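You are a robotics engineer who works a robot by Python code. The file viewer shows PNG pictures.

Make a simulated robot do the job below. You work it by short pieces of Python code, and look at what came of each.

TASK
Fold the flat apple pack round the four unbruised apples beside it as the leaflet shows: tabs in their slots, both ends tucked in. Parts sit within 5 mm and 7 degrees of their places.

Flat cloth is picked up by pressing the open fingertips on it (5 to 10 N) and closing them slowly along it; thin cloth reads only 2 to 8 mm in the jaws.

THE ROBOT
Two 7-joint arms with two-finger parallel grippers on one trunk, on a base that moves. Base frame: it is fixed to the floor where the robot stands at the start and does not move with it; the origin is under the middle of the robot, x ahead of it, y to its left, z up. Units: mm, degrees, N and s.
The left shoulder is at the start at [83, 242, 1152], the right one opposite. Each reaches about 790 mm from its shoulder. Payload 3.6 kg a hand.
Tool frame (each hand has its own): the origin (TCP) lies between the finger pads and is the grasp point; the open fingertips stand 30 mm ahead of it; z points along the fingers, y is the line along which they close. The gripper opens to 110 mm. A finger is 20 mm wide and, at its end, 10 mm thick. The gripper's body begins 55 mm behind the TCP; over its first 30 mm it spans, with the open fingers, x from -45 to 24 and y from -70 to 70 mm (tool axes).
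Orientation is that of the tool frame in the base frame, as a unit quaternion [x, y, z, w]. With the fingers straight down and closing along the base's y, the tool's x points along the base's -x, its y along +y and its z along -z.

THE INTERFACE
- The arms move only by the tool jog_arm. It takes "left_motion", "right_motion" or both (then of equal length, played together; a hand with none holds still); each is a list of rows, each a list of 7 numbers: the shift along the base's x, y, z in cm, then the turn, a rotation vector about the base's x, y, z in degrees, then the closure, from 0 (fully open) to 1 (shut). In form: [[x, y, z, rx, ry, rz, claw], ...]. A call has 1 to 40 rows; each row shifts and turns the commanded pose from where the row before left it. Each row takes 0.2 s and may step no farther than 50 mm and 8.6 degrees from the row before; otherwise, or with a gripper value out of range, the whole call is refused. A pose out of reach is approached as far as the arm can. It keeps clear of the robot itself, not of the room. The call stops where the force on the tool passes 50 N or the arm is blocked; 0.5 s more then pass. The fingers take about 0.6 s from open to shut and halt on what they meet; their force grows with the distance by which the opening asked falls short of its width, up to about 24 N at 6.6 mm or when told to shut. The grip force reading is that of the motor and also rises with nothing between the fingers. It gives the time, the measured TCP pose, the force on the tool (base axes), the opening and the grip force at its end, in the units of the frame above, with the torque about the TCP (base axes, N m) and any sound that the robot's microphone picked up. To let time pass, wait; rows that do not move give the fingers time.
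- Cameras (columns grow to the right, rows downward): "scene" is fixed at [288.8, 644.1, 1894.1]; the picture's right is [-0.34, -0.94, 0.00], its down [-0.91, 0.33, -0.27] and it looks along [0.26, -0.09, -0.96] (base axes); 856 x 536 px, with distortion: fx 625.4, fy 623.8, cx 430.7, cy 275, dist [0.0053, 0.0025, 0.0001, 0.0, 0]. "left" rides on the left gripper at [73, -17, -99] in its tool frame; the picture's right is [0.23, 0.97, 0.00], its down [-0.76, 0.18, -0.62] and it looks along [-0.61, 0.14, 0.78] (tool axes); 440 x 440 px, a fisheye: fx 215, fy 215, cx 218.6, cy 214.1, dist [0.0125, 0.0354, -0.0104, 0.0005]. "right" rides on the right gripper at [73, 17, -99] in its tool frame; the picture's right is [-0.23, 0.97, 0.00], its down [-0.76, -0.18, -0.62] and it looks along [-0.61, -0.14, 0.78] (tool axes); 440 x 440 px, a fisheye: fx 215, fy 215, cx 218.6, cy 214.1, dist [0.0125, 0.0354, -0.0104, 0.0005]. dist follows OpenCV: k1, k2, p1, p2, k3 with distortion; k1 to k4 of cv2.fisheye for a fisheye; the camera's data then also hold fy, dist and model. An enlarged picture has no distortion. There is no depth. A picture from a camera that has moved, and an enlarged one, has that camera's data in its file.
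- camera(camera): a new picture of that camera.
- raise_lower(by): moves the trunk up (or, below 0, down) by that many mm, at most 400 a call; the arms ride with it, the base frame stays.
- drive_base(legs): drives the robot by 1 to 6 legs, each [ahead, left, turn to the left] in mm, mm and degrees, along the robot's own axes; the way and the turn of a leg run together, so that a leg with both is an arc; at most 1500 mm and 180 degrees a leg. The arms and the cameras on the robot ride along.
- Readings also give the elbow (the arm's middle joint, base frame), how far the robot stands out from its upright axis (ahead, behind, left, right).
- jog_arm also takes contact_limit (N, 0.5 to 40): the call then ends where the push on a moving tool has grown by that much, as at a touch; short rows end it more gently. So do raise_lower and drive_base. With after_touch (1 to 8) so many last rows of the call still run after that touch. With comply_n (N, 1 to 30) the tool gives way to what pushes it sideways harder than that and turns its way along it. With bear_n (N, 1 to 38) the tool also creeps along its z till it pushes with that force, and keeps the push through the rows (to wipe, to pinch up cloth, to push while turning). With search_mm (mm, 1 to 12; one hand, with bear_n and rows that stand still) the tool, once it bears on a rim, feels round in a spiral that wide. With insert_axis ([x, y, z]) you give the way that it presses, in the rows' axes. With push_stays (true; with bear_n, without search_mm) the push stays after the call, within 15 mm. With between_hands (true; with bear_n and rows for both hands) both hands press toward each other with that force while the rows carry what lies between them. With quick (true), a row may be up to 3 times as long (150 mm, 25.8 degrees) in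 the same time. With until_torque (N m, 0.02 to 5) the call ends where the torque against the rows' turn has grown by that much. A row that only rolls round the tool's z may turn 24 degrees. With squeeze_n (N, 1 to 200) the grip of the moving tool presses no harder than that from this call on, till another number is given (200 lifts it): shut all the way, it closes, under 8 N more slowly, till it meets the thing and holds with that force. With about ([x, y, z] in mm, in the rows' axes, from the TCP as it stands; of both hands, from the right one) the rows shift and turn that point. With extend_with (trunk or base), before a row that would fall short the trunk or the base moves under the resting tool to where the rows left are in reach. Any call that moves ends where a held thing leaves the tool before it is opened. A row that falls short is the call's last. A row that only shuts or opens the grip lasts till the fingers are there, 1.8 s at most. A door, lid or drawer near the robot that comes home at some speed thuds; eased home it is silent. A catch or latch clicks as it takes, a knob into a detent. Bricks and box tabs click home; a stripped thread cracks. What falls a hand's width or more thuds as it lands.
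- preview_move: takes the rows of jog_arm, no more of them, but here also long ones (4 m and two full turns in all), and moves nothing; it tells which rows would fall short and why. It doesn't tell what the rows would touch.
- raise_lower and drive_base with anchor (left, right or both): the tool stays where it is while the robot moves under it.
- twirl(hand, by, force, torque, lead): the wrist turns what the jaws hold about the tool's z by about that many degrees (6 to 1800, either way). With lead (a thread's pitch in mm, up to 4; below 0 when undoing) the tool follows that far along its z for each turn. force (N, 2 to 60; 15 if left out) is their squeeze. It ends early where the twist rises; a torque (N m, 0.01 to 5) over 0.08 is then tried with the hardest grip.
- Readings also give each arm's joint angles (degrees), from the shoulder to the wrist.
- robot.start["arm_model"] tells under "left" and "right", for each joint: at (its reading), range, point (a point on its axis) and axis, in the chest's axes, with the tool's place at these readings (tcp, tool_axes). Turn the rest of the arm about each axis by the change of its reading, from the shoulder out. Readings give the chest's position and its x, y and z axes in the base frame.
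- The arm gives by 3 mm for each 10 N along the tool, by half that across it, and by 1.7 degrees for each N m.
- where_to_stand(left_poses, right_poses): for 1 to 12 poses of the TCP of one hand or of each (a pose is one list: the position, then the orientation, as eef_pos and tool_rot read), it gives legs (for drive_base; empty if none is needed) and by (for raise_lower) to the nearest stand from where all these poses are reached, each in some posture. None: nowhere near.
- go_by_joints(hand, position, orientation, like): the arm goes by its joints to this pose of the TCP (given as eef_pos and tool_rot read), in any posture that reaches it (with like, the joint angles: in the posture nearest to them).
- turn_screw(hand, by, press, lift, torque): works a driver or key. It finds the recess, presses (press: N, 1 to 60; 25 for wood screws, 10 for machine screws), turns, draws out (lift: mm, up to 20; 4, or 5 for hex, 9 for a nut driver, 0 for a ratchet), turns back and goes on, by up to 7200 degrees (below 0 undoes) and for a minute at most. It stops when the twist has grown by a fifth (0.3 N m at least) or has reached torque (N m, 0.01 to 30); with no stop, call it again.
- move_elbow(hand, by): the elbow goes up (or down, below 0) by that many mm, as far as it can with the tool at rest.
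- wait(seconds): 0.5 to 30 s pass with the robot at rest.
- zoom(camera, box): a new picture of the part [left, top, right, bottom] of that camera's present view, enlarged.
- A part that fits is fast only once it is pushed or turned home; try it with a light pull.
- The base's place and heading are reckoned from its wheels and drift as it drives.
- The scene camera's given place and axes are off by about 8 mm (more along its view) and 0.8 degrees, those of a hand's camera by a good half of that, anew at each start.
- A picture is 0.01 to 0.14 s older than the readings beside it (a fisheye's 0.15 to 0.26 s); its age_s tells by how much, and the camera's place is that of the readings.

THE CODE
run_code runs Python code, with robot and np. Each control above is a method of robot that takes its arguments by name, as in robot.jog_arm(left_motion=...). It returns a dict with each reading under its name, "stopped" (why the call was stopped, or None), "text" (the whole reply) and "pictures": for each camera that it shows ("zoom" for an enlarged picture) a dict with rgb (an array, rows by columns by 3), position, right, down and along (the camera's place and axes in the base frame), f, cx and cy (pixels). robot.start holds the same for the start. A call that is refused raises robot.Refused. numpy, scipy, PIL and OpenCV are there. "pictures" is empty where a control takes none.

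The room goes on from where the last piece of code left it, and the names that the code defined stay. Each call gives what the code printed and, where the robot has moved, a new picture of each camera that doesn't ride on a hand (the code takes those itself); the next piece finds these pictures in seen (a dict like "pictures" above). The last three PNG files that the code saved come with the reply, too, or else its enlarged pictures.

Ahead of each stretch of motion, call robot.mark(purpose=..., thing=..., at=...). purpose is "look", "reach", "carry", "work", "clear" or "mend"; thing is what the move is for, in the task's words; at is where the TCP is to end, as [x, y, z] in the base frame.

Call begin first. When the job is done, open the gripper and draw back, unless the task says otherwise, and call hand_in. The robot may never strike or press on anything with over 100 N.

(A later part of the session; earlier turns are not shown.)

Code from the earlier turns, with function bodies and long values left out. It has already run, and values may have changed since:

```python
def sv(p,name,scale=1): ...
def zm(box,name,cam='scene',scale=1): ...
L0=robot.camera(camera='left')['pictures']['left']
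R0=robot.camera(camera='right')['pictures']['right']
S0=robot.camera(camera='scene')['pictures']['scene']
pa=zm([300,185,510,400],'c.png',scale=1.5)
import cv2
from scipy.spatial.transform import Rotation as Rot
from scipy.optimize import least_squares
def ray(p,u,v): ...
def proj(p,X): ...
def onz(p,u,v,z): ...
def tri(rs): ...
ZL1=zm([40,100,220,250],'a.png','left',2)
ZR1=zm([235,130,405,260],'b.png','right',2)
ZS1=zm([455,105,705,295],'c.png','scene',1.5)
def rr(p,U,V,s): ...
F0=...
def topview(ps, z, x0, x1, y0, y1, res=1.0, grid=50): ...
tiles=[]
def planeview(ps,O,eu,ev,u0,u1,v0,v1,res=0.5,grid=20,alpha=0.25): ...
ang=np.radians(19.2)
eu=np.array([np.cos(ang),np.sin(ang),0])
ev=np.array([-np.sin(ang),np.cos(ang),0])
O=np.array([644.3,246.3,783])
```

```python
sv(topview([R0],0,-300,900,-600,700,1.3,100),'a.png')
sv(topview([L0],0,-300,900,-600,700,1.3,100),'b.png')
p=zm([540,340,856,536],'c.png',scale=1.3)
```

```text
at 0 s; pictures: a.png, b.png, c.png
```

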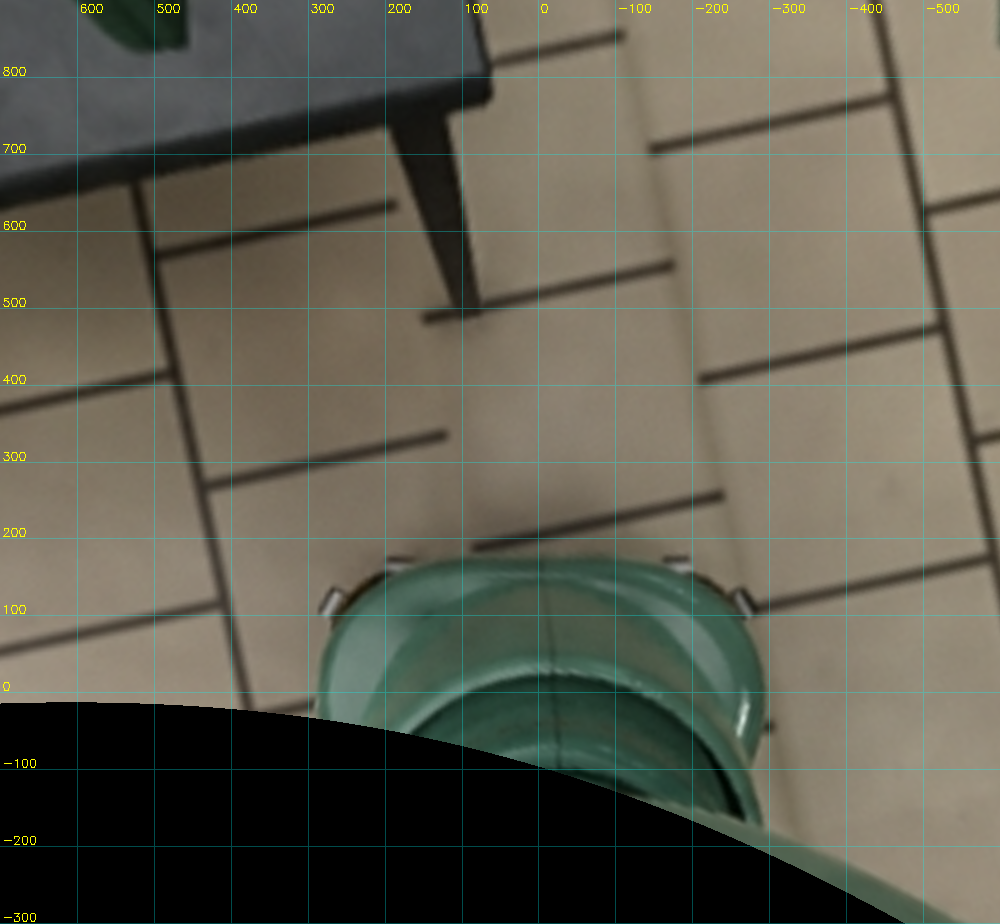

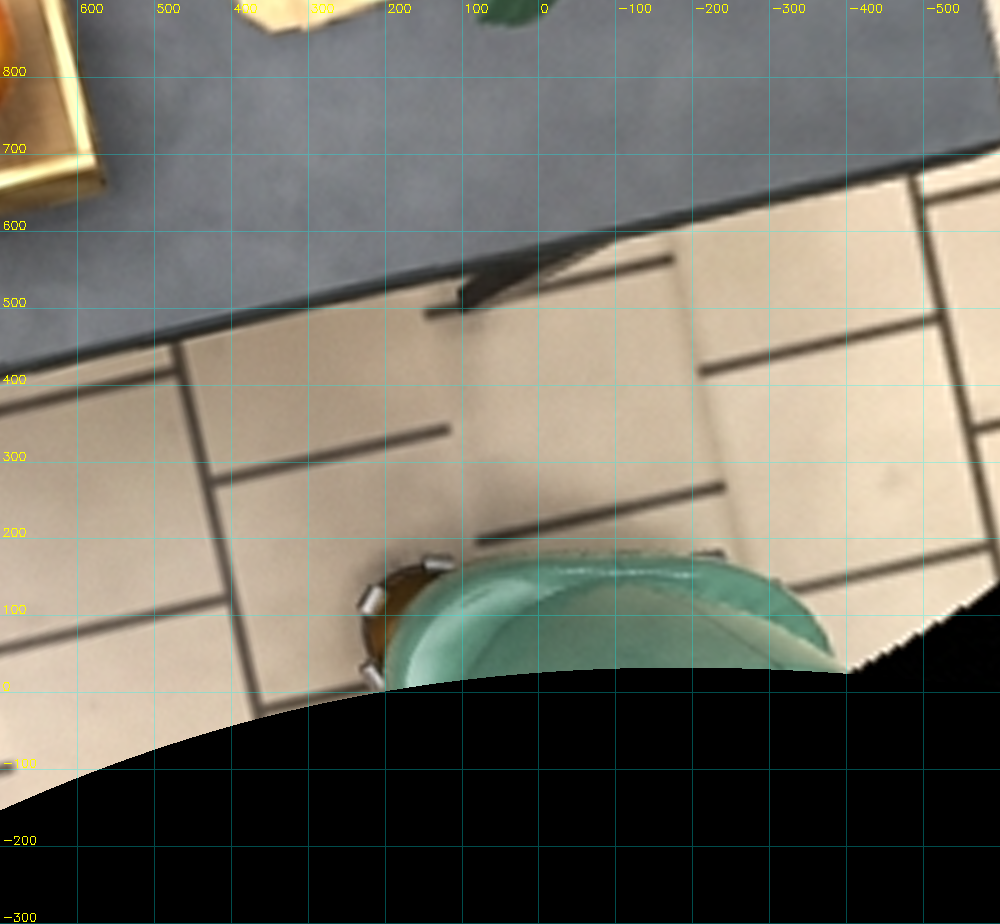

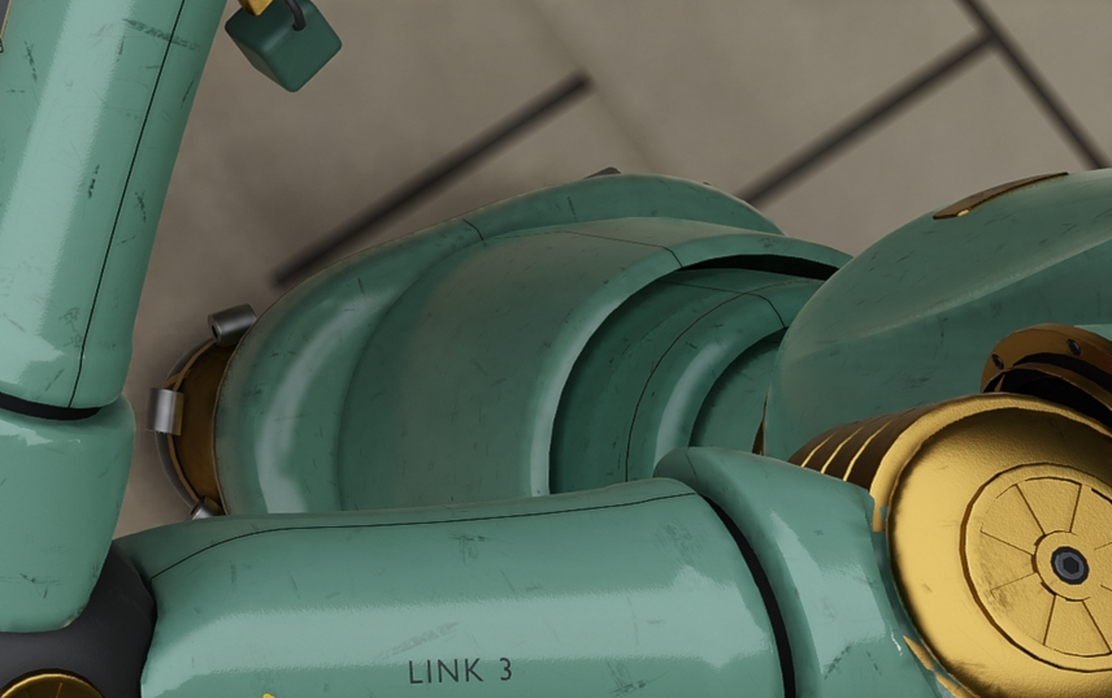

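```python
st=robot.start
lp=np.array(st['left_eef_pos'])
for z in (810,600):
  for x in (650,700,750,800,850,900,950):
    d=(np.array([x,242,z])-lp)/10
    r=robot.preview_move(left_motion=[[*d,0,0,0,0]])
    print(x,z,r['text'][:400])
print(r.keys())
print(robot.where_to_stand(left_poses=[[880,328,810,0,1,0,0]])['text'])
```

```text
650 810 every row is in reach
700 810 left hand would fall short: row 1 (row 1: the arm is stretched; short by 40.0 mm and 0.0 degrees; the last pose is in reach with the trunk moved by -150.0 mm; with extend_with the robot looks for a place from which the rows are in reach)
750 810 left hand would fall short: row 1 (row 1: the arm is stretched; short by 98.0 mm and 0.0 degrees; the last pose is in reach with the trunk moved by -150.0 mm; with extend_with the robot looks for a place from which the rows are in reach)
800 810 left hand would fall short: row 1 (row 1: the arm is stretched; short by 155.0 mm and 0.0 degrees; no clear posture reaches the last pose from here; it does with the base 100.0 mm ahead and 0.0 to the left and the trunk moved by -150.0; with extend_with the robot looks for a place from which the rows are in reach)
850 810 left hand would fall short: row 1 (row 1: the arm is stretched; short by 209.0 mm and 0.0 degrees; no clear posture reaches the last pose from here; it does with the base 200.0 mm ahead and 0.0 to the left and the trunk moved by -150.0; with extend_with the robot looks for a place from which the rows are in reach)
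900 810 left hand would fall short: row 1 (row 1: the arm is stretched; short by 262.0 mm and 0.0 degrees; no clear posture reaches the last pose from here; it does with the base 200.0 mm ahead and 0.0 to the left and the trunk moved by -150.0; with extend_with the robot looks for a place from which the rows are in reach)
950 810 left hand would fall short: row 1 (row 1: the arm is stretched; short by 317.0 mm and 0.0 degrees; no clear posture reaches the last pose from here; it does with the base 300.0 mm ahead and 0.0 to the left and the trunk moved by -150.0; with extend_with the robot looks for a place from which the rows are in reach)
650 600 left hand would fall short: row 1 (row 1: the arm is stretched; short by 87.0 mm and 0.0 degrees; the last pose is in reach with the trunk moved by -150.0 mm; with extend_with the robot looks for a place from which the rows are in reach)
700 600 left hand would fall short: row 1 (row 1: the arm is stretched; short by 139.0 mm and 0.0 degrees; the last pose is in reach with the trunk moved by -200.0 mm; with extend_with the robot looks for a place from which the rows are in reach)
750 600 left hand would fall short: row 1 (row 1: the arm is stretched; short by 187.0 mm and 0.0 degrees; the last pose is in reach with the trunk moved by -200.0 mm; with extend_with the robot looks for a place from which the rows are in reach)
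800 600 left hand would fall short: row 1 (row 1: the arm is stretched; short by 237.0 mm and 0.0 degrees; no clear posture reaches the last pose from here; it does with the base 200.0 mm ahead and 0.0 to the left and the trunk moved by -150.0; with extend_with the robot looks for a place from which the rows are in reach)
850 600 left hand would fall short: row 1 (row 1: the arm is stretched; short by 287.0 mm and 0.0 degrees; no clear posture reaches the last pose from here; it does with the base 200.0 mm ahead and 0.0 to the left and the trunk moved by -150.0; with extend_with the robot looks for a place from which the rows are in reach)
900 600 left hand would fall short: row 1 (row 1: the arm is stretched; short by 337.0 mm and 0.0 degrees; no clear posture reaches the last pose from here; it does with the base 300.0 mm ahead and 0.0 to the left and the trunk moved by -150.0; with extend_with the robot looks for a place from which the rows are in reach)
950 600 left hand would fall short: row 1 (row 1: the arm is stretched; short by 385.0 mm and 0.0 degrees; no clear posture reaches the last pose from here; it does with the base 300.0 mm ahead and 0.0 to the left and the trunk moved by -150.0; with extend_with the robot looks for a place from which the rows are in reach)
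dict_keys(['stopped', 'text', 'left hand would fall short', 'pictures'])
legs: [[300.0, -150.0, 0.0]]
by: -200.0
at 0 s; pictures: scene
```

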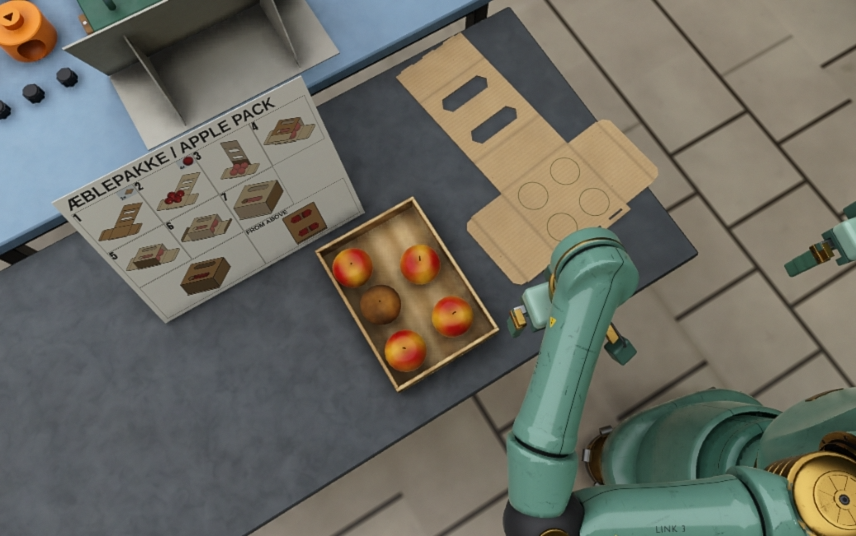

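```python
import re
for z in (810,700,900):
  for x in (665,680,720,765,780,790):
    d=(np.array([x,242,z])-lp)/10
    r=robot.preview_move(left_motion=[[*d,0,0,0,0]])
    t=r['text']; print(x,z,t[t.find('short by'):t.find('; with extend')] if 'short' in t else t)
AM=st['arm_model']
def fk(hand,q,chest=None,full=False):
    m=AM[hand]; R=np.eye(3); t=np.zeros(3); pts=[]; axs=[]
    for i in range(7):
        a=np.array(m['axis'][i]); a/=np.linalg.norm(a); p=np.array(m['point'][i])
        pts.append(R@p+t); axs.append(R@a)
        th=np.radians(q[i]-m['at'][i]); K=np.array([[0,-a[2],a[1]],[a[2],0,-a[0]],[-a[1],a[0],0]])
        Ri=np.eye(3)+np.sin(th)*K+(1-np.cos(th))*K@K
        t=R@(p-Ri@p)+t; R=R@Ri
    P=R@np.array(m['tcp'])+t; Rt=R@np.array(m['tool_axes']).T
    pts=np.array(pts); axs=np.array(axs)
    if chest is not None:
        cp,cR=chest; P=cR@P+cp; Rt=cR@Rt; pts=pts@cR.T+cp; axs=axs@cR.T
    return (P,Rt,pts,axs) if full else (P,Rt)
def chest_of(r): return np.array(r['chest position']),np.array(r['chest axes']).T
for h in ('left','right'):
    P,Rt,pts,axs=fk(h,st[h+'_joint angles'],chest_of(st),True); print(P,st[h+'_eef_pos']); print(pts)
p=zm([100,135,190,225],'a.png','left',2); p=zm([270,160,360,250],'b.png','left',2)
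```

```text
665 810 every row is in reach
680 810 short by 15.0 mm and 0.0 degrees; the last pose is in reach with the trunk moved by -100.0 mm
720 810 short by 63.0 mm and 0.0 degrees; the last pose is in reach with the trunk moved by -200.0 mm
765 810 short by 116.0 mm and 0.0 degrees; the last pose is in reach with the trunk moved by -200.0 mm
780 810 short by 132.0 mm and 0.0 degrees; the last pose is in reach with the trunk moved by -250.0 mm
790 810 short by 142.0 mm and 0.0 degrees; no clear posture reaches the last pose from here; it does with the base 100.0 mm ahead and 0.0 to the left and the trunk moved by -150.0
665 700 short by 45.0 mm and 0.0 degrees; the last pose is in reach with the trunk moved by -150.0 mm
680 700 short by 61.0 mm and 0.0 degrees; the last pose is in reach with the trunk moved by -150.0 mm
720 700 short by 105.0 mm and 0.0 degrees; the last pose is in reach with the trunk moved by -200.0 mm
765 700 short by 154.0 mm and 0.0 degrees; the last pose is in reach with the trunk moved by -200.0 mm
780 700 short by 170.0 mm and 0.0 degrees; the last pose is in reach with the trunk moved by -250.0 mm
790 700 short by 181.0 mm and 0.0 degrees; the last pose is in reach with the trunk moved by -250.0 mm
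665 900 every row is in reach
680 900 every row is in reach
720 900 short by 45.0 mm and 0.0 degrees; the last pose is in reach with the trunk moved by -100.0 mm
765 900 short by 98.0 mm and 0.0 degrees; the last pose is in reach with the trunk moved by -250.0 mm
780 900 short by 115.0 mm and 0.0 degrees; no clear posture reaches the last pose from here; it does with the base 100.0 mm ahead and 0.0 to the left and the trunk moved by -150.0
790 900 short by 126.0 mm and 0.0 degrees; no clear posture reaches the last pose from here; it does with the base 100.0 mm ahead and 0.0 to the left and the trunk moved by -150.0
[ 394.4  417.2 1091.8] [394.6, 418.9, 1090.7]
[[  83.2  172.2 1152.3]
 [  83.2  240.3 1152.3]
 [  99.8  332.4 1150.4]
 [ 164.5  542.9 1158.9]
 [ 248.2  519.5 1201.2]
 [ 394.4  417.2 1281.8]
 [ 394.5  417.2 1226.8]]
[ 347.7   14.3 1087.9] [348.2, 16.1, 1087.7]
[[  83.2 -175.1 1152.4]
 [  83.2 -243.1 1152.3]
 [ 160.8 -260.6 1201.8]
 [ 348.1 -272.6 1317.1]
 [ 364.8 -177.5 1314.3]
 [ 347.4   14.2 1278. ]
 [ 347.5   14.2 1222.9]]
at 0 s; pictures: scene, a.png, b.png
```

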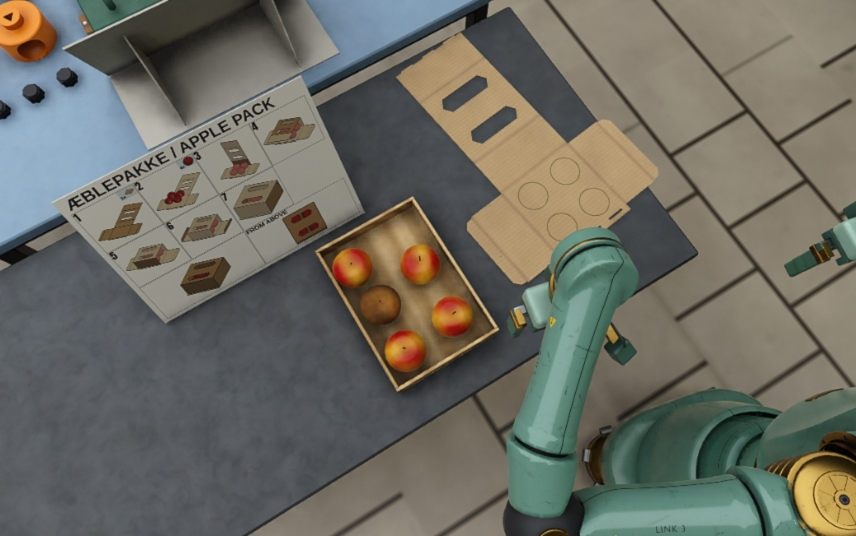

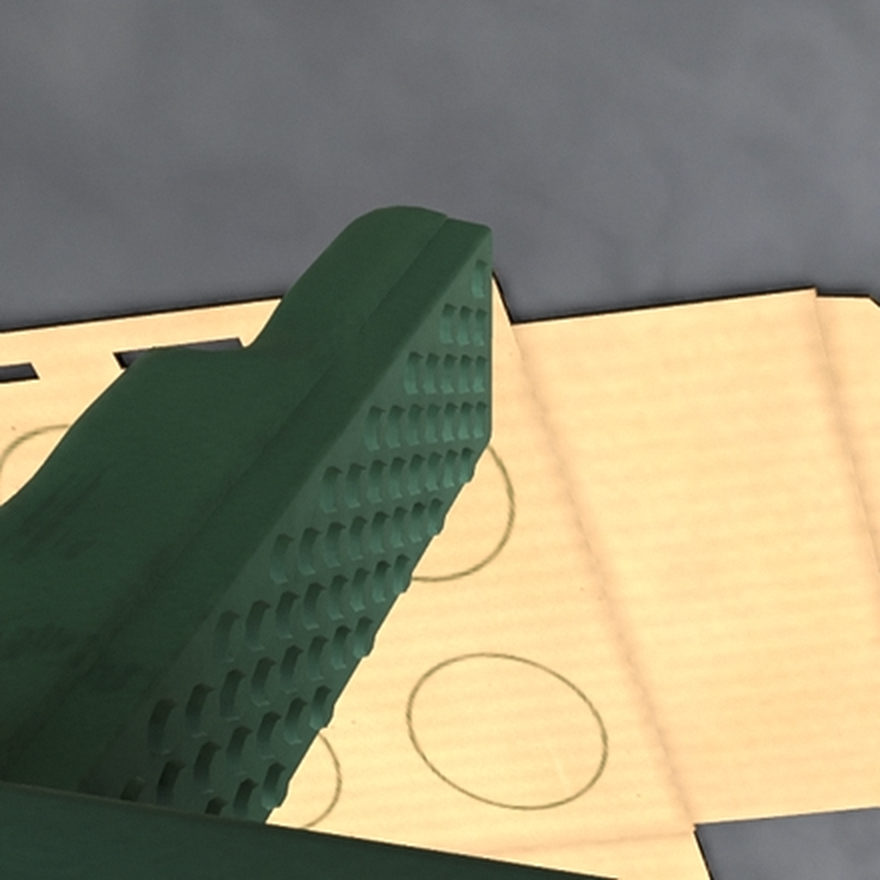

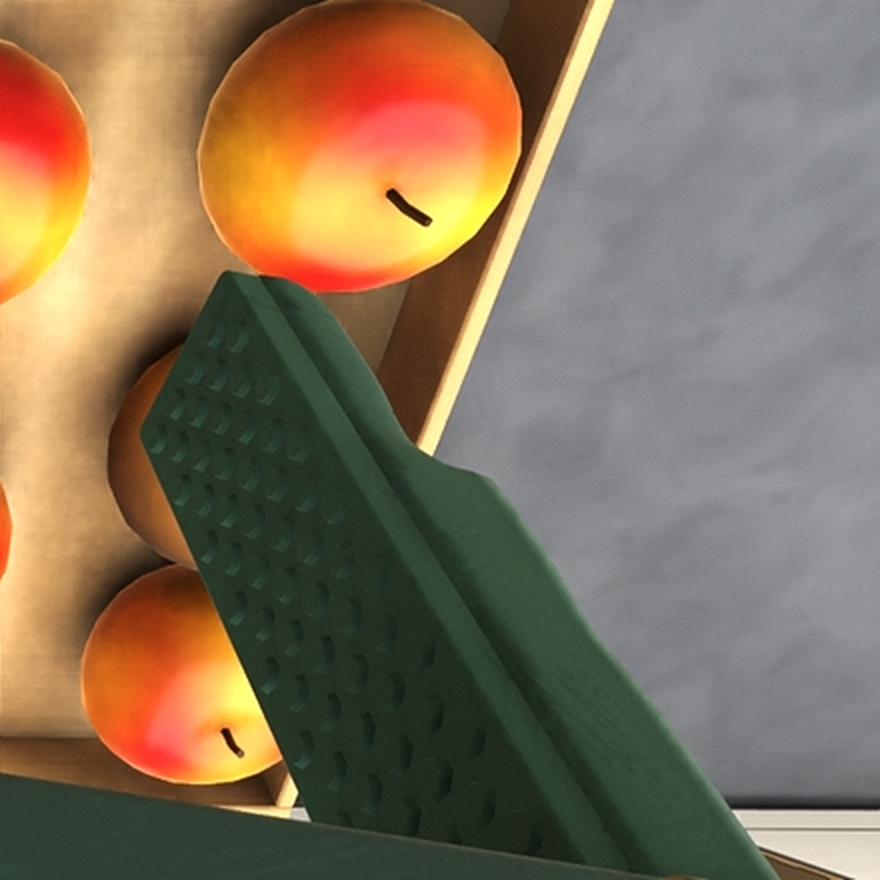

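```python
ZLa=robot.zoom(camera='left',box=[60,130,180,250])['pictures']['zoom']
ZLb=robot.zoom(camera='left',box=[265,160,375,270])['pictures']['zoom']
ZRa=robot.zoom(camera='right',box=[65,170,175,280])['pictures']['zoom']
ZRb=robot.zoom(camera='right',box=[295,135,405,245])['pictures']['zoom']
def pose(r,h): return np.array(r[h+'_eef_pos'],float),Rot.from_quat(r[h+'_tool_rot']).as_matrix()
P,Rt=pose(st,'left')
a=planeview([L0,ZLa,ZLb],P+10*Rt[:,0],Rt[:,2],Rt[:,1],-60,40,-90,90,0.15,10)
P,Rt=pose(st,'right')
b=planeview([R0,ZRa,ZRb],P+10*Rt[:,0],Rt[:,2],Rt[:,1],-60,40,-90,90,0.15,10)
sv(a,'a.png'); sv(b,'b.png')
ZLc=zm([220,125,350,255],'c.png','left',2)
```

```text
at 0 s; pictures: a.png, b.png, c.png
```

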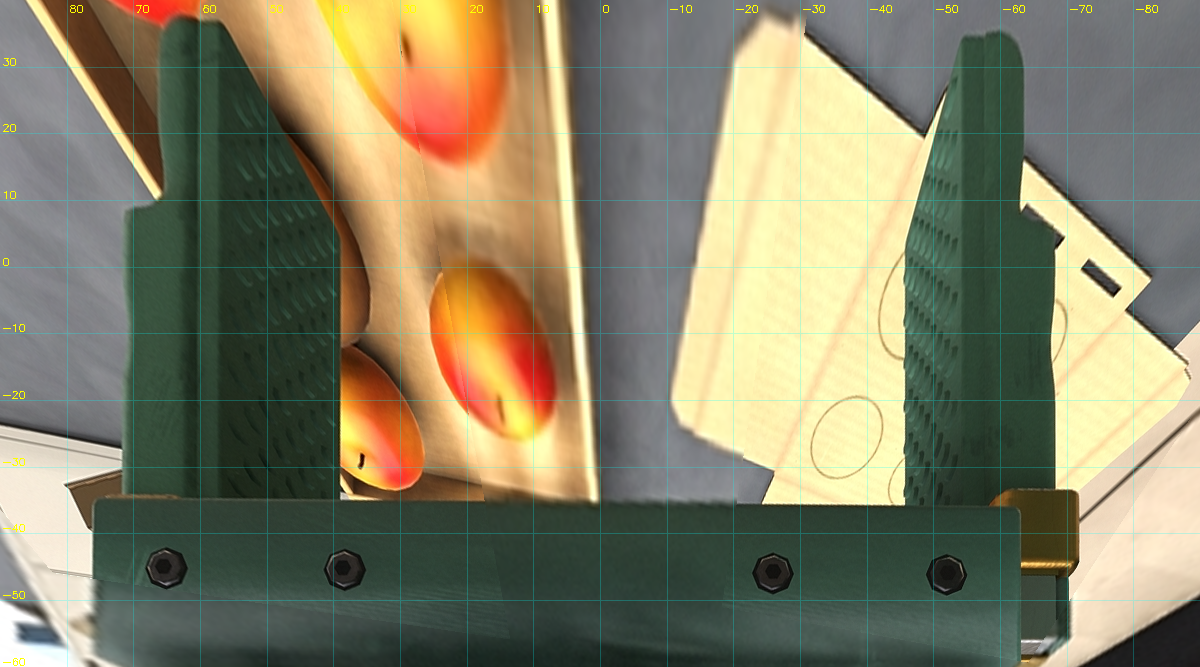

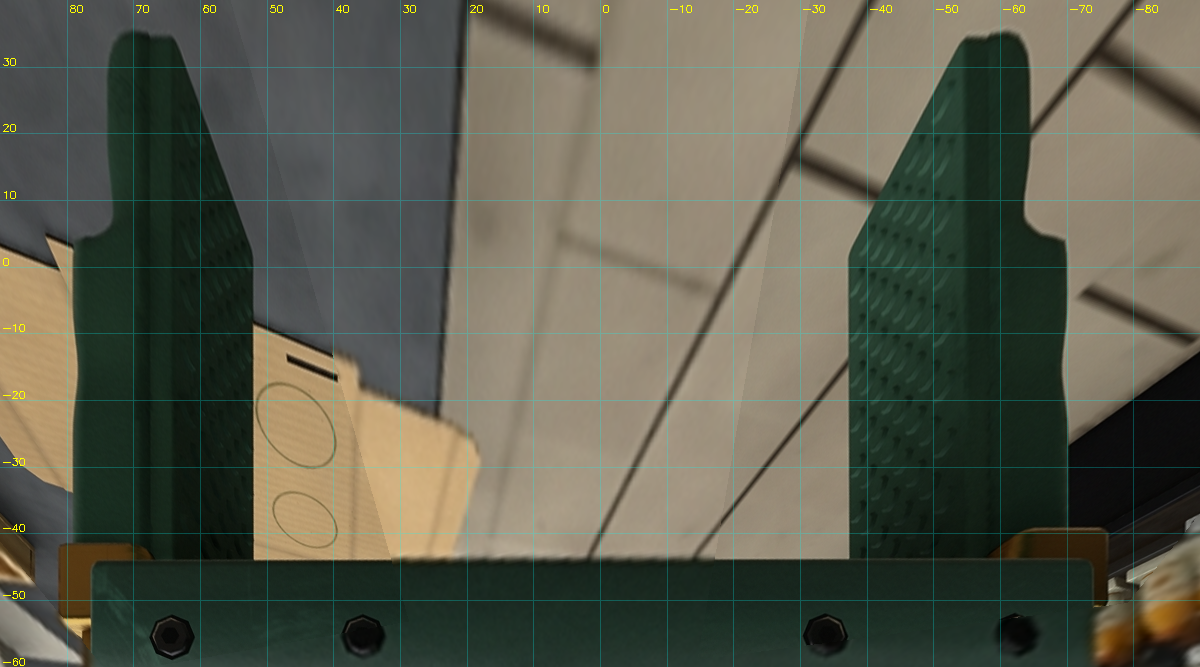

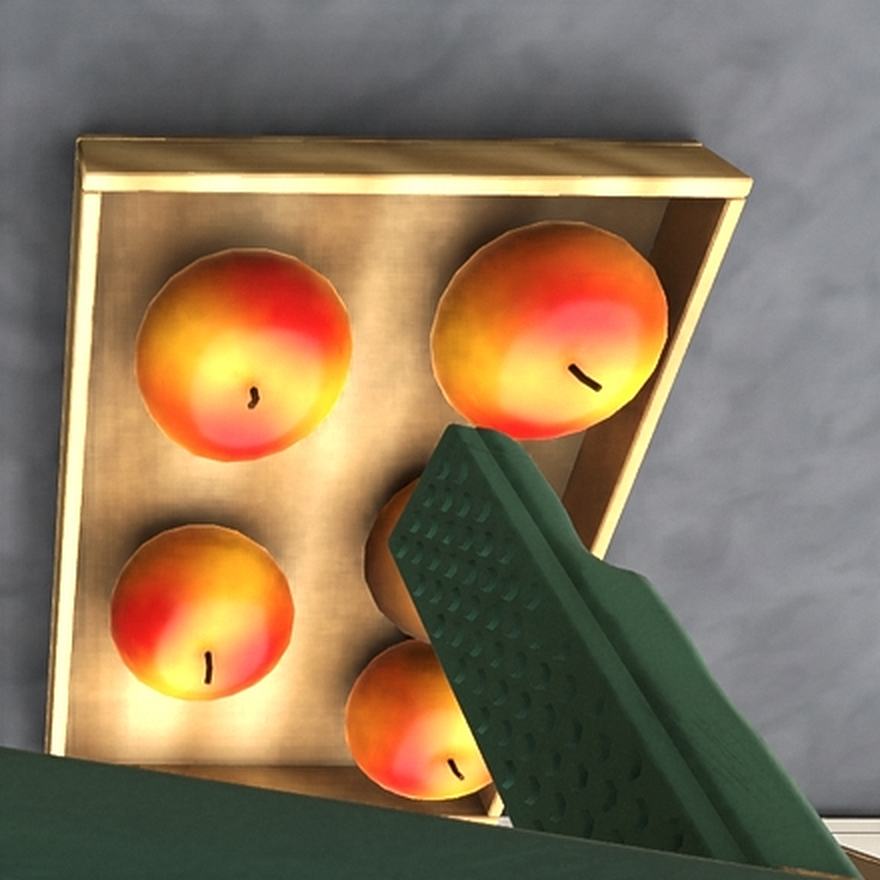

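```python
def camR(p): return np.stack([p['right'],p['down'],p['along']],1).astype(float)
def orth(R):
    u,s,vt=np.linalg.svd(R); return u@vt
def cdir(p,U,V,s=1):
    o,d=rr(p,U,V,s); return orth(camR(p)).T@d
CAL={'left':np.zeros(6),'right':np.zeros(6),'scene':np.zeros(6)}   # in camera axes: shift mm, turn deg
def fix(p,cam,c=None):
    c=CAL[cam] if c is None else c
    R=orth(camR(p)); q=dict(p); q['position']=np.array(p['position'])+R@c[:3]
    R2=R@Rot.from_rotvec(np.radians(c[3:])).as_matrix(); q['right'],q['down'],q['along']=R2.T
    return q
# gripper features in tool frame
GF={}
for h,p,pts in (('left',L0,dict(pn=(220,21),pf=(340,232),pne=(220,495),pfe=(340,495),mn=(962,37),mf=(904,248),mne=(962,500),mfe=(904,500),s1=(166,567),s2=(344,569),s3=(772,573),s4=(946,574))),
                ('right',R0,dict(pn=(173,36),pf=(253,252),pne=(173,555),pfe=(253,555),mn=(965,37),mf=(848,256),mne=(966,555),mfe=(849,555),s1=(171,636),s2=(362,635),s3=(825,634),s4=(1017,634)))):
    P,Rt=pose(st,h); Rc=Rt.T@orth(camR(p)); oc=Rt.T@(p['position']-P)
    GF[h]=dict(Rc=Rc,oc=oc,w=st[h+'_opening']/2,d={k:Rc.T@((np.array([10,90-.15*U,40-.15*V])-oc)/np.linalg.norm(np.array([10,90-.15*U,40-.15*V])-oc)) for k,(U,V) in pts.items()})
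def angres(o,R,c,X,d):
    o2=o+R@c[:3]; R2=R@Rot.from_rotvec(np.radians(c[3:])).as_matrix()
    e=R2.T@(X-o2); e/=np.linalg.norm(e); return e-d
def grip_res(cal,g):
    hw,tz,sx,sz,y1,y2=g; res=[(hw-10)/0.4,(tz-30)/0.4,(sx-24)/2]
    for h in ('left','right'):
        G=GF[h]; c=cal[h]; w=G['w']
        X=dict(pn=(hw,w,tz),pf=(-hw,w,tz),mn=(hw,-w,tz),mf=(-hw,-w,tz),s1=(sx,y1,sz),s2=(sx,y2,sz),s3=(sx,-y2,sz),s4=(sx,-y1,sz))
        for k,x in X.items(): res+=list(angres(G['oc'],G['Rc'],c,np.array(x),G['d'][k])/0.002)
        o2=G['oc']+G['Rc']@c[:3]; R2=G['Rc']@Rot.from_rotvec(np.radians(c[3:])).as_matrix()
        for k in ('pn','pf','mn','mf'):
            n=np.cross(np.array(X[k])-o2,[0,0,1.]); n/=np.linalg.norm(n); res.append(n@(R2@G['d'][k+'e'])/0.002)
    return res
obs=[]
for k,(l,r,s) in F0.items():
    if k=='E': continue
    obs+=[(k,'left',ZL1,cdir(ZL1,*l,2)),(k,'right',ZR1,cdir(ZR1,*r,2)),(k,'scene',ZS1,cdir(ZS1,*s,1.5))]
def wdir(p,X): 
    d=np.array(X,float)-p['position']; return orth(camR(p)).T@(d/np.linalg.norm(d))
fl=[((722,495),(724,487)),((698,379),(699,371)),((673,265),(673,258)),((473,549),(476,543)),((447,434),(450,429)),((423,319),(425,314))]
for i,(r,l) in enumerate(fl):
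    obs+=[('f%d'%i,'right',R0,wdir(R0,(900-1.3*r[1],700-1.3*r[0],0))),('f%d'%i,'left',L0,wdir(L0,(900-1.3*l[1],700-1.3*l[0],0)))]
pb=robot.zoom(camera='scene',box=[540,340,856,536])['pictures']['zoom']
obs+=[('f4','scene',pb,cdir(pb,586,274,1.3))]
for k,l,s in (('c1',(83,173),(994,539)),('c2',(753,180),(616,770)),('st3',(255,390),(821,482)),('st4',(571,366),(644,612)),('st2',(208,653),(697,283)),('st1',(451,761),(441,297))):
    obs+=[(k,'left',ZLc,cdir(ZLc,*l,2)),(k,'scene',pa,cdir(pa,*s,1.5))]
obs+=[('G','left',ZL1,cdir(ZL1,618,626,2)),('G','scene',ZS1,cdir(ZS1,444,384,1.5)),('H','right',ZR1,cdir(ZR1,307,515,2)),('H','scene',ZS1,cdir(ZS1,702,409,1.5))]
names=sorted({o[0] for o in obs})
X0={n:tri([(p['position'],orth(camR(p))@d) for k,c,p,d in obs if k==n])[0] for n in names}
def unpack(x): return {'left':x[:6],'right':x[6:12],'scene':x[12:18]},x[18:24],x[24],{n:x[25+3*i:28+3*i] for i,n in enumerate(names)}
def f(x):
    cal,g,zt,X=unpack(x); res=grip_res(cal,g)
    for h in('left','right'): res+=list(cal[h]/[3,3,4,.35,.35,.35])
    res+=list(cal['scene']/[6,6,10,.6,.6,.6])
    for k,c,p,d in obs: res+=list(angres(p['position'],orth(camR(p)),cal[c],X[k],d)/(0.0007 if c=='scene' else 0.002))
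    for n in names:
        if n[0]=='f': res.append(X[n][2]/1)
        if n.isupper(): res.append((X[n][2]-zt)/0.3)
    return np.array(res)
x0=np.concatenate([np.zeros(18),[10,30,24,-65,52,28],[783]]+[X0[n] for n in names])
s=least_squares(f,x0); cal,g,zt,X=unpack(s.x)
np.set_printoptions(precision=2)
print(cal,g,zt,s.cost,len(s.fun)); print(X)
print('sd',np.sqrt(np.diag(np.linalg.inv(s.jac.T@s.jac)))[:25])
```

```text
{'left': array([ 0.04,  9.12, -4.48,  2.1 , -0.51,  0.88]), 'right': array([-2.76,  7.06,  6.33,  2.26, -0.82, -0.57]), 'scene': array([260.6 , 137.87,  -3.33,   6.42, -12.67,   3.41])} [  9.3   29.96  21.65 -65.69  44.48  24.36] 766.7558245714762 3229.665672741766 222
{'A': array([570.92, 129.1 , 766.79]), 'B': array([505.34, 367.12, 766.83]), 'C': array([513.  , 393.94, 766.85]), 'D': array([648.2 , 437.84, 766.71]), 'F': array([629.9 ,  45.55, 766.81]), 'G': array([668.81, 289.66, 766.71]), 'H': array([610.22, 189.66, 766.6 ]), 'c1': array([426.86, 452.34, 820.48]), 'c2': array([386.3 , 652.23, 828.24]), 'f0': array([ 214.83, -254.04,    0.01]), 'f1': array([ 366.58, -221.26,   -0.01]), 'f2': array([ 513.67, -187.48,   -0.03]), 'f3': array([145.63,  72.03,  -0.06]), 'f4': array([264.11,  54.95,  -0.02]), 'f5': array([445.53, 136.17,  -0.1 ]), 'st1': array([650.34, 670.05, 819.16]), 'st2': array([594.07, 541.06, 838.54]), 'st3': array([465.38, 513.65, 869.55]), 'st4': array([444.56, 612.7 , 852.87])}
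sd [0.24 0.44 0.4  0.13 0.09 0.08 0.19 0.41 0.39 0.13 0.09 0.07 3.4  3.51 3.43 0.18 0.16 0.13 0.09 0.39 0.4  0.55 0.36 0.2  1.4 ]
at 0 s; pictures: 067_zoom.png
```

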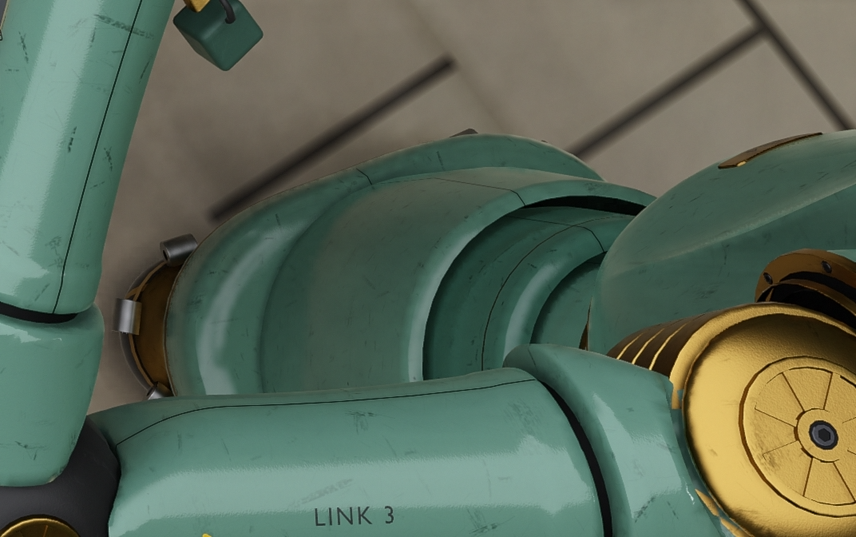

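```python
obs=[o for o in obs if not(o[0]=='f4' and o[1]=='scene')]
obs+=[('f0','scene',pb,cdir(pb,586,74,1.3)),('f3','scene',pb,cdir(pb,276,282,1.3))]
X0={n:tri([(p['position'],orth(camR(p))@d) for k,c,p,d in obs if k==n])[0] for n in names}
x0=np.concatenate([np.zeros(18),[10,30,24,-65,52,28],[783]]+[X0[n] for n in names])
s=least_squares(f,x0); cal,g,zt,X=unpack(s.x)
print(cal,g,zt,s.cost,len(s.fun)); print(X)
print('sd',np.sqrt(np.diag(np.linalg.inv(s.jac.T@s.jac)))[:25]); print(s.fun[:59])
```

```text
{'left': array([ 0.03,  3.54, -3.05,  0.02, -0.44,  0.47]), 'right': array([-4.06,  1.81,  7.91,  0.08, -0.03, -0.06]), 'scene': array([  3.35,   2.31, -13.86,  -0.01,   0.01,  -0.51])} [  9.6   30.03  23.51 -62.78  44.64  24.45] 780.6330662828359 15.82671501957394 225
{'A': array([583.41, 125.53, 780.63]), 'B': array([512.01, 366.87, 780.61]), 'C': array([518.71, 393.89, 780.63]), 'D': array([646.27, 439.4 , 780.66]), 'F': array([645.27,  39.98, 780.62]), 'G': array([670.49, 293.06, 780.62]), 'H': array([620.34, 186.43, 780.66]), 'c1': array([440.83, 455.97, 815.3 ]), 'c2': array([396.74, 659.32, 818.69]), 'f0': array([ 260.79, -244.45,    0.03]), 'f1': array([ 410.91, -212.79,    0.01]), 'f2': array([ 558.59, -180.36,    0.01]), 'f3': array([189.42,  79.65,  -0.07]), 'f4': array([339.26, 112.53,  -0.01]), 'f5': array([488.88, 143.61,  -0.01]), 'st1': array([634.19, 667.11, 839.51]), 'st2': array([601.04, 549.27, 838.16]), 'st3': array([489.41, 526.58, 838.94]), 'st4': array([458.89, 624.11, 838.46])}
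sd [0.24 0.44 0.4  0.14 0.09 0.08 0.18 0.41 0.39 0.13 0.08 0.07 2.79 2.94 3.27 0.17 0.13 0.14 0.09 0.39 0.4  0.54 0.35 0.2  1.3 ]
[-0.99  0.08 -0.25 -0.51 -0.66  0.09  0.8   1.6  -0.17  0.32 -0.25  0.04  0.15 -0.38 -0.02  0.35  0.16 -0.31 -0.36 -0.08  0.19  0.02 -0.26  0.05
  0.13  0.11  0.07  0.31 -0.07  0.16  0.28 -0.33  0.1   0.18  0.49  0.88 -0.05  0.26 -0.48  0.03 -0.14 -0.57 -0.06 -0.06 -0.5   0.15  0.13  0.
 -0.06 -0.07  0.38 -0.18  0.17  0.23  0.03  0.38  0.07  0.12  0.23]
at 0 s; pictures: none, as the robot has not moved
```

```python
CAL.update({k:v.copy() for k,v in cal.items()}); ZT=zt
T=[fix(p,'scene') for p in [S0]+tiles]
dAB=X['D']-X['C']; ang=np.arctan2(dAB[1],dAB[0]); print(np.degrees(ang))
ang=np.radians(19.7)
eu=np.array([np.cos(ang),np.sin(ang),0]); ev=np.array([-np.sin(ang),np.cos(ang),0]); ez=np.array([0,0,1.])
O=(X['G']+X['H'])/2; O[2]=ZT; print(O)
sv(planeview(T,O,eu,ev,-120,440,-220,300,0.5),'a.png')
sv(planeview([fix(pa,'scene')],[0,0,816],[1,0,0],[0,1,0],370,760,430,750,0.4),'b.png')
```

```text
19.633257691584035
[645.41 239.74 780.63]
at 0 s; pictures: a.png, b.png
```

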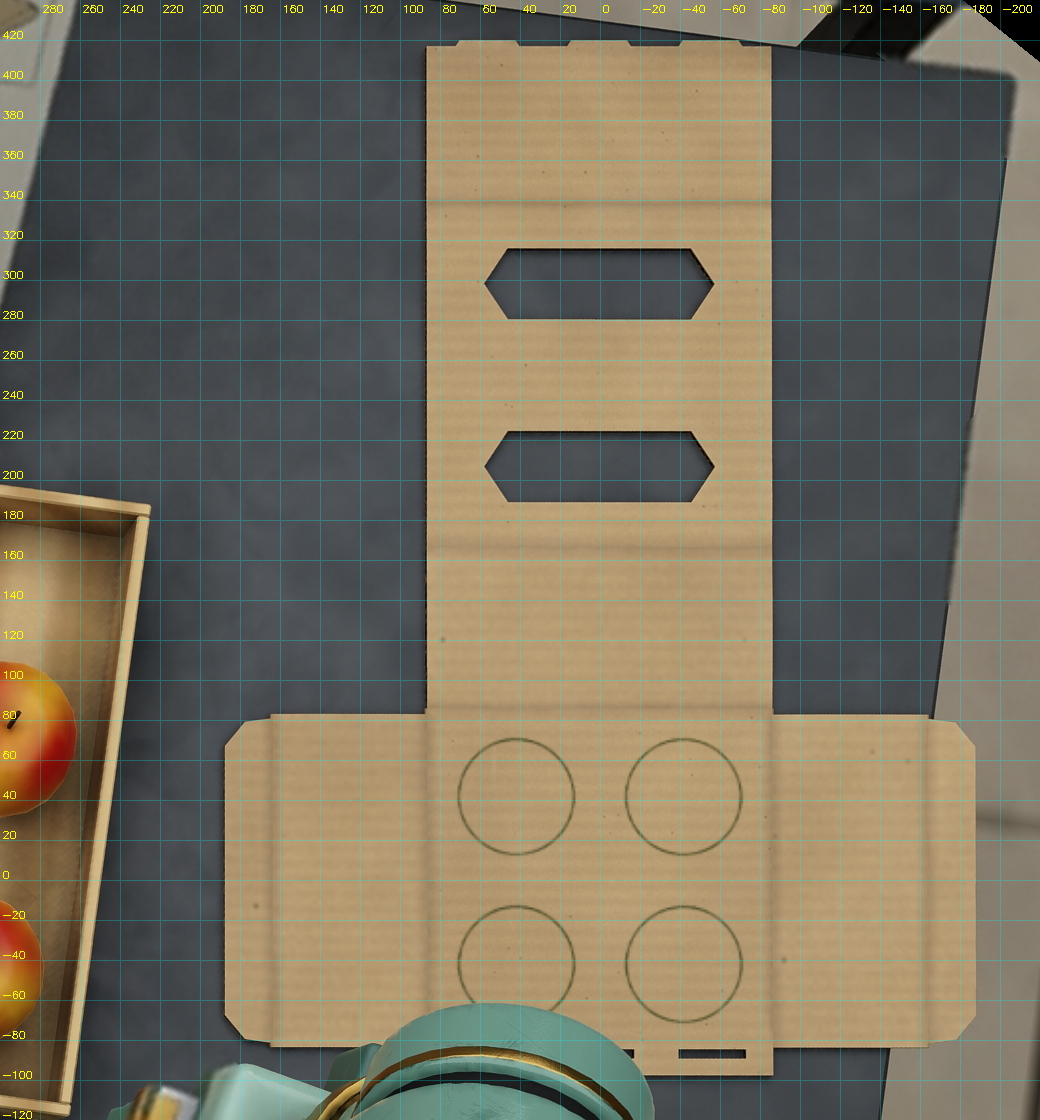

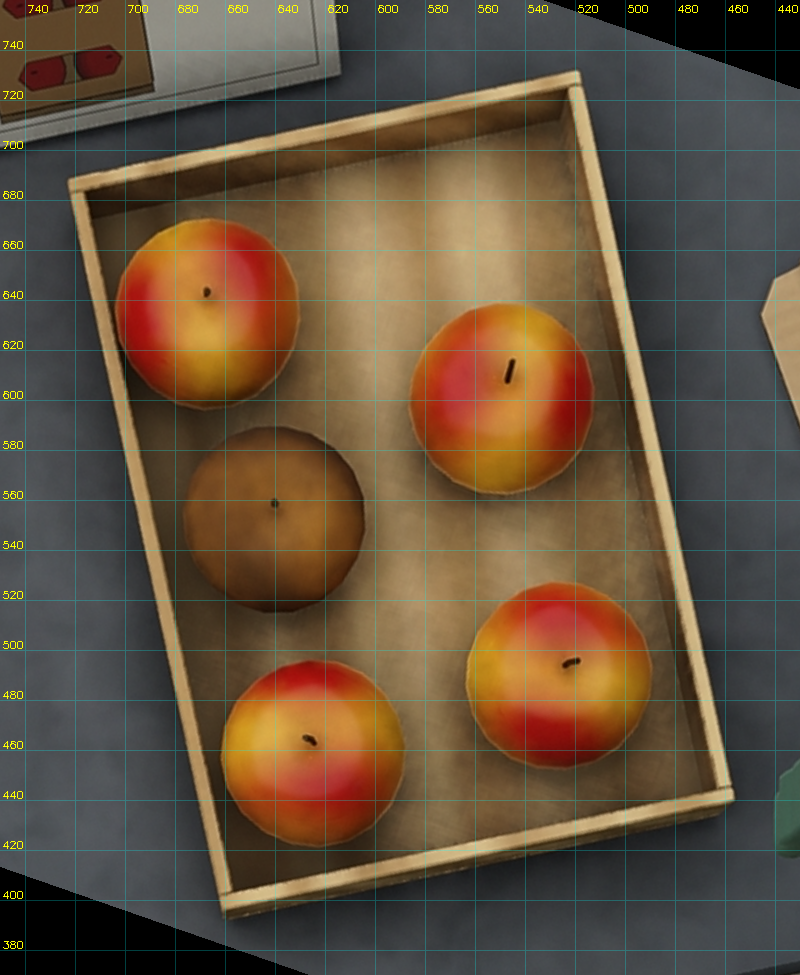

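```python
def show(r,hs=('left','right')):
    print('t',r.get('time_s'),'stopped:',r['stopped'])
    for h in hs:
        if h+'_eef_pos' in r: print(h,r[h+'_eef_pos'],r[h+'_tool_rot'],'F',r[h+'_ft_force'],'T',r[h+'_wrist_torque'],'open',r[h+'_opening'],'grip',r[h+'_gripper_force'],'\n   q',r[h+'_joint angles'],'elbow',r[h+'_elbow'])
    skip=('stopped','text','time_s','pictures','chest axes','trunk travel left (down, up)','stands out')
    print({k:v for k,v in r.items() if k not in skip and not any(k==h+s for h in ('left','right') for s in ('_eef_pos','_tool_rot','_ft_force','_wrist_torque','_opening','_gripper_force','_joint angles','_elbow'))})
robot.mark(purpose='reach',thing='apple',at=[395,419,930])
cur=robot.raise_lower(by=-160); print(cur['text'])
L1=robot.camera(camera='left')['pictures']['left']; R1=robot.camera(camera='right')['pictures']['right']
sv(np.hstack([L1['rgb'],R1['rgb']]),'a.png',1.5)
```

```text
time_s: 2.5
left_eef_pos: [411.2, 418.3, 914.5]
left_tool_rot: [0.0, 1.0, 0.001, -0.029]
left_ft_force: [-0.3, -1.1, 0.0]
left_wrist_torque: [-0.02, 0.01, -0.01]
left_opening: 109.7
left_gripper_force: 0.0
left_joint angles: [135.7, 88.3, -91.2, 121.8, 163.7, -146.0, 94.9]
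left_elbow: [184.5, 553.5, 1005.7]
right_eef_pos: [348.0, 16.1, 928.0]
right_tool_rot: [0.0, 1.0, -0.002, 0.001]
right_ft_force: [-0.8, -0.7, 0.8]
right_wrist_torque: [0.02, -0.03, -0.01]
right_opening: 109.9
right_gripper_force: 0.1
right_joint angles: [155.8, 8.3, -98.8, 120.3, 152.7, -81.9, 124.4]
right_elbow: [378.1, -256.7, 1204.8]
trunk travel left (down, up): [-109.0, 655.0]
robot x, y, heading: [-0.1, -0.8, 0.1]
stands out: [472.0, 270.0, 618.0, 325.0]
chest position: [132.1, 0.2, 995.9]
chest axes: [[0.9304, 0.0, -0.3665], [-0.0001, 1.0, -0.0002], [0.3665, 0.0002, 0.9304]]
the left hand was carried 15.0 mm aside
at 3 s; pictures: scene, a.png
```

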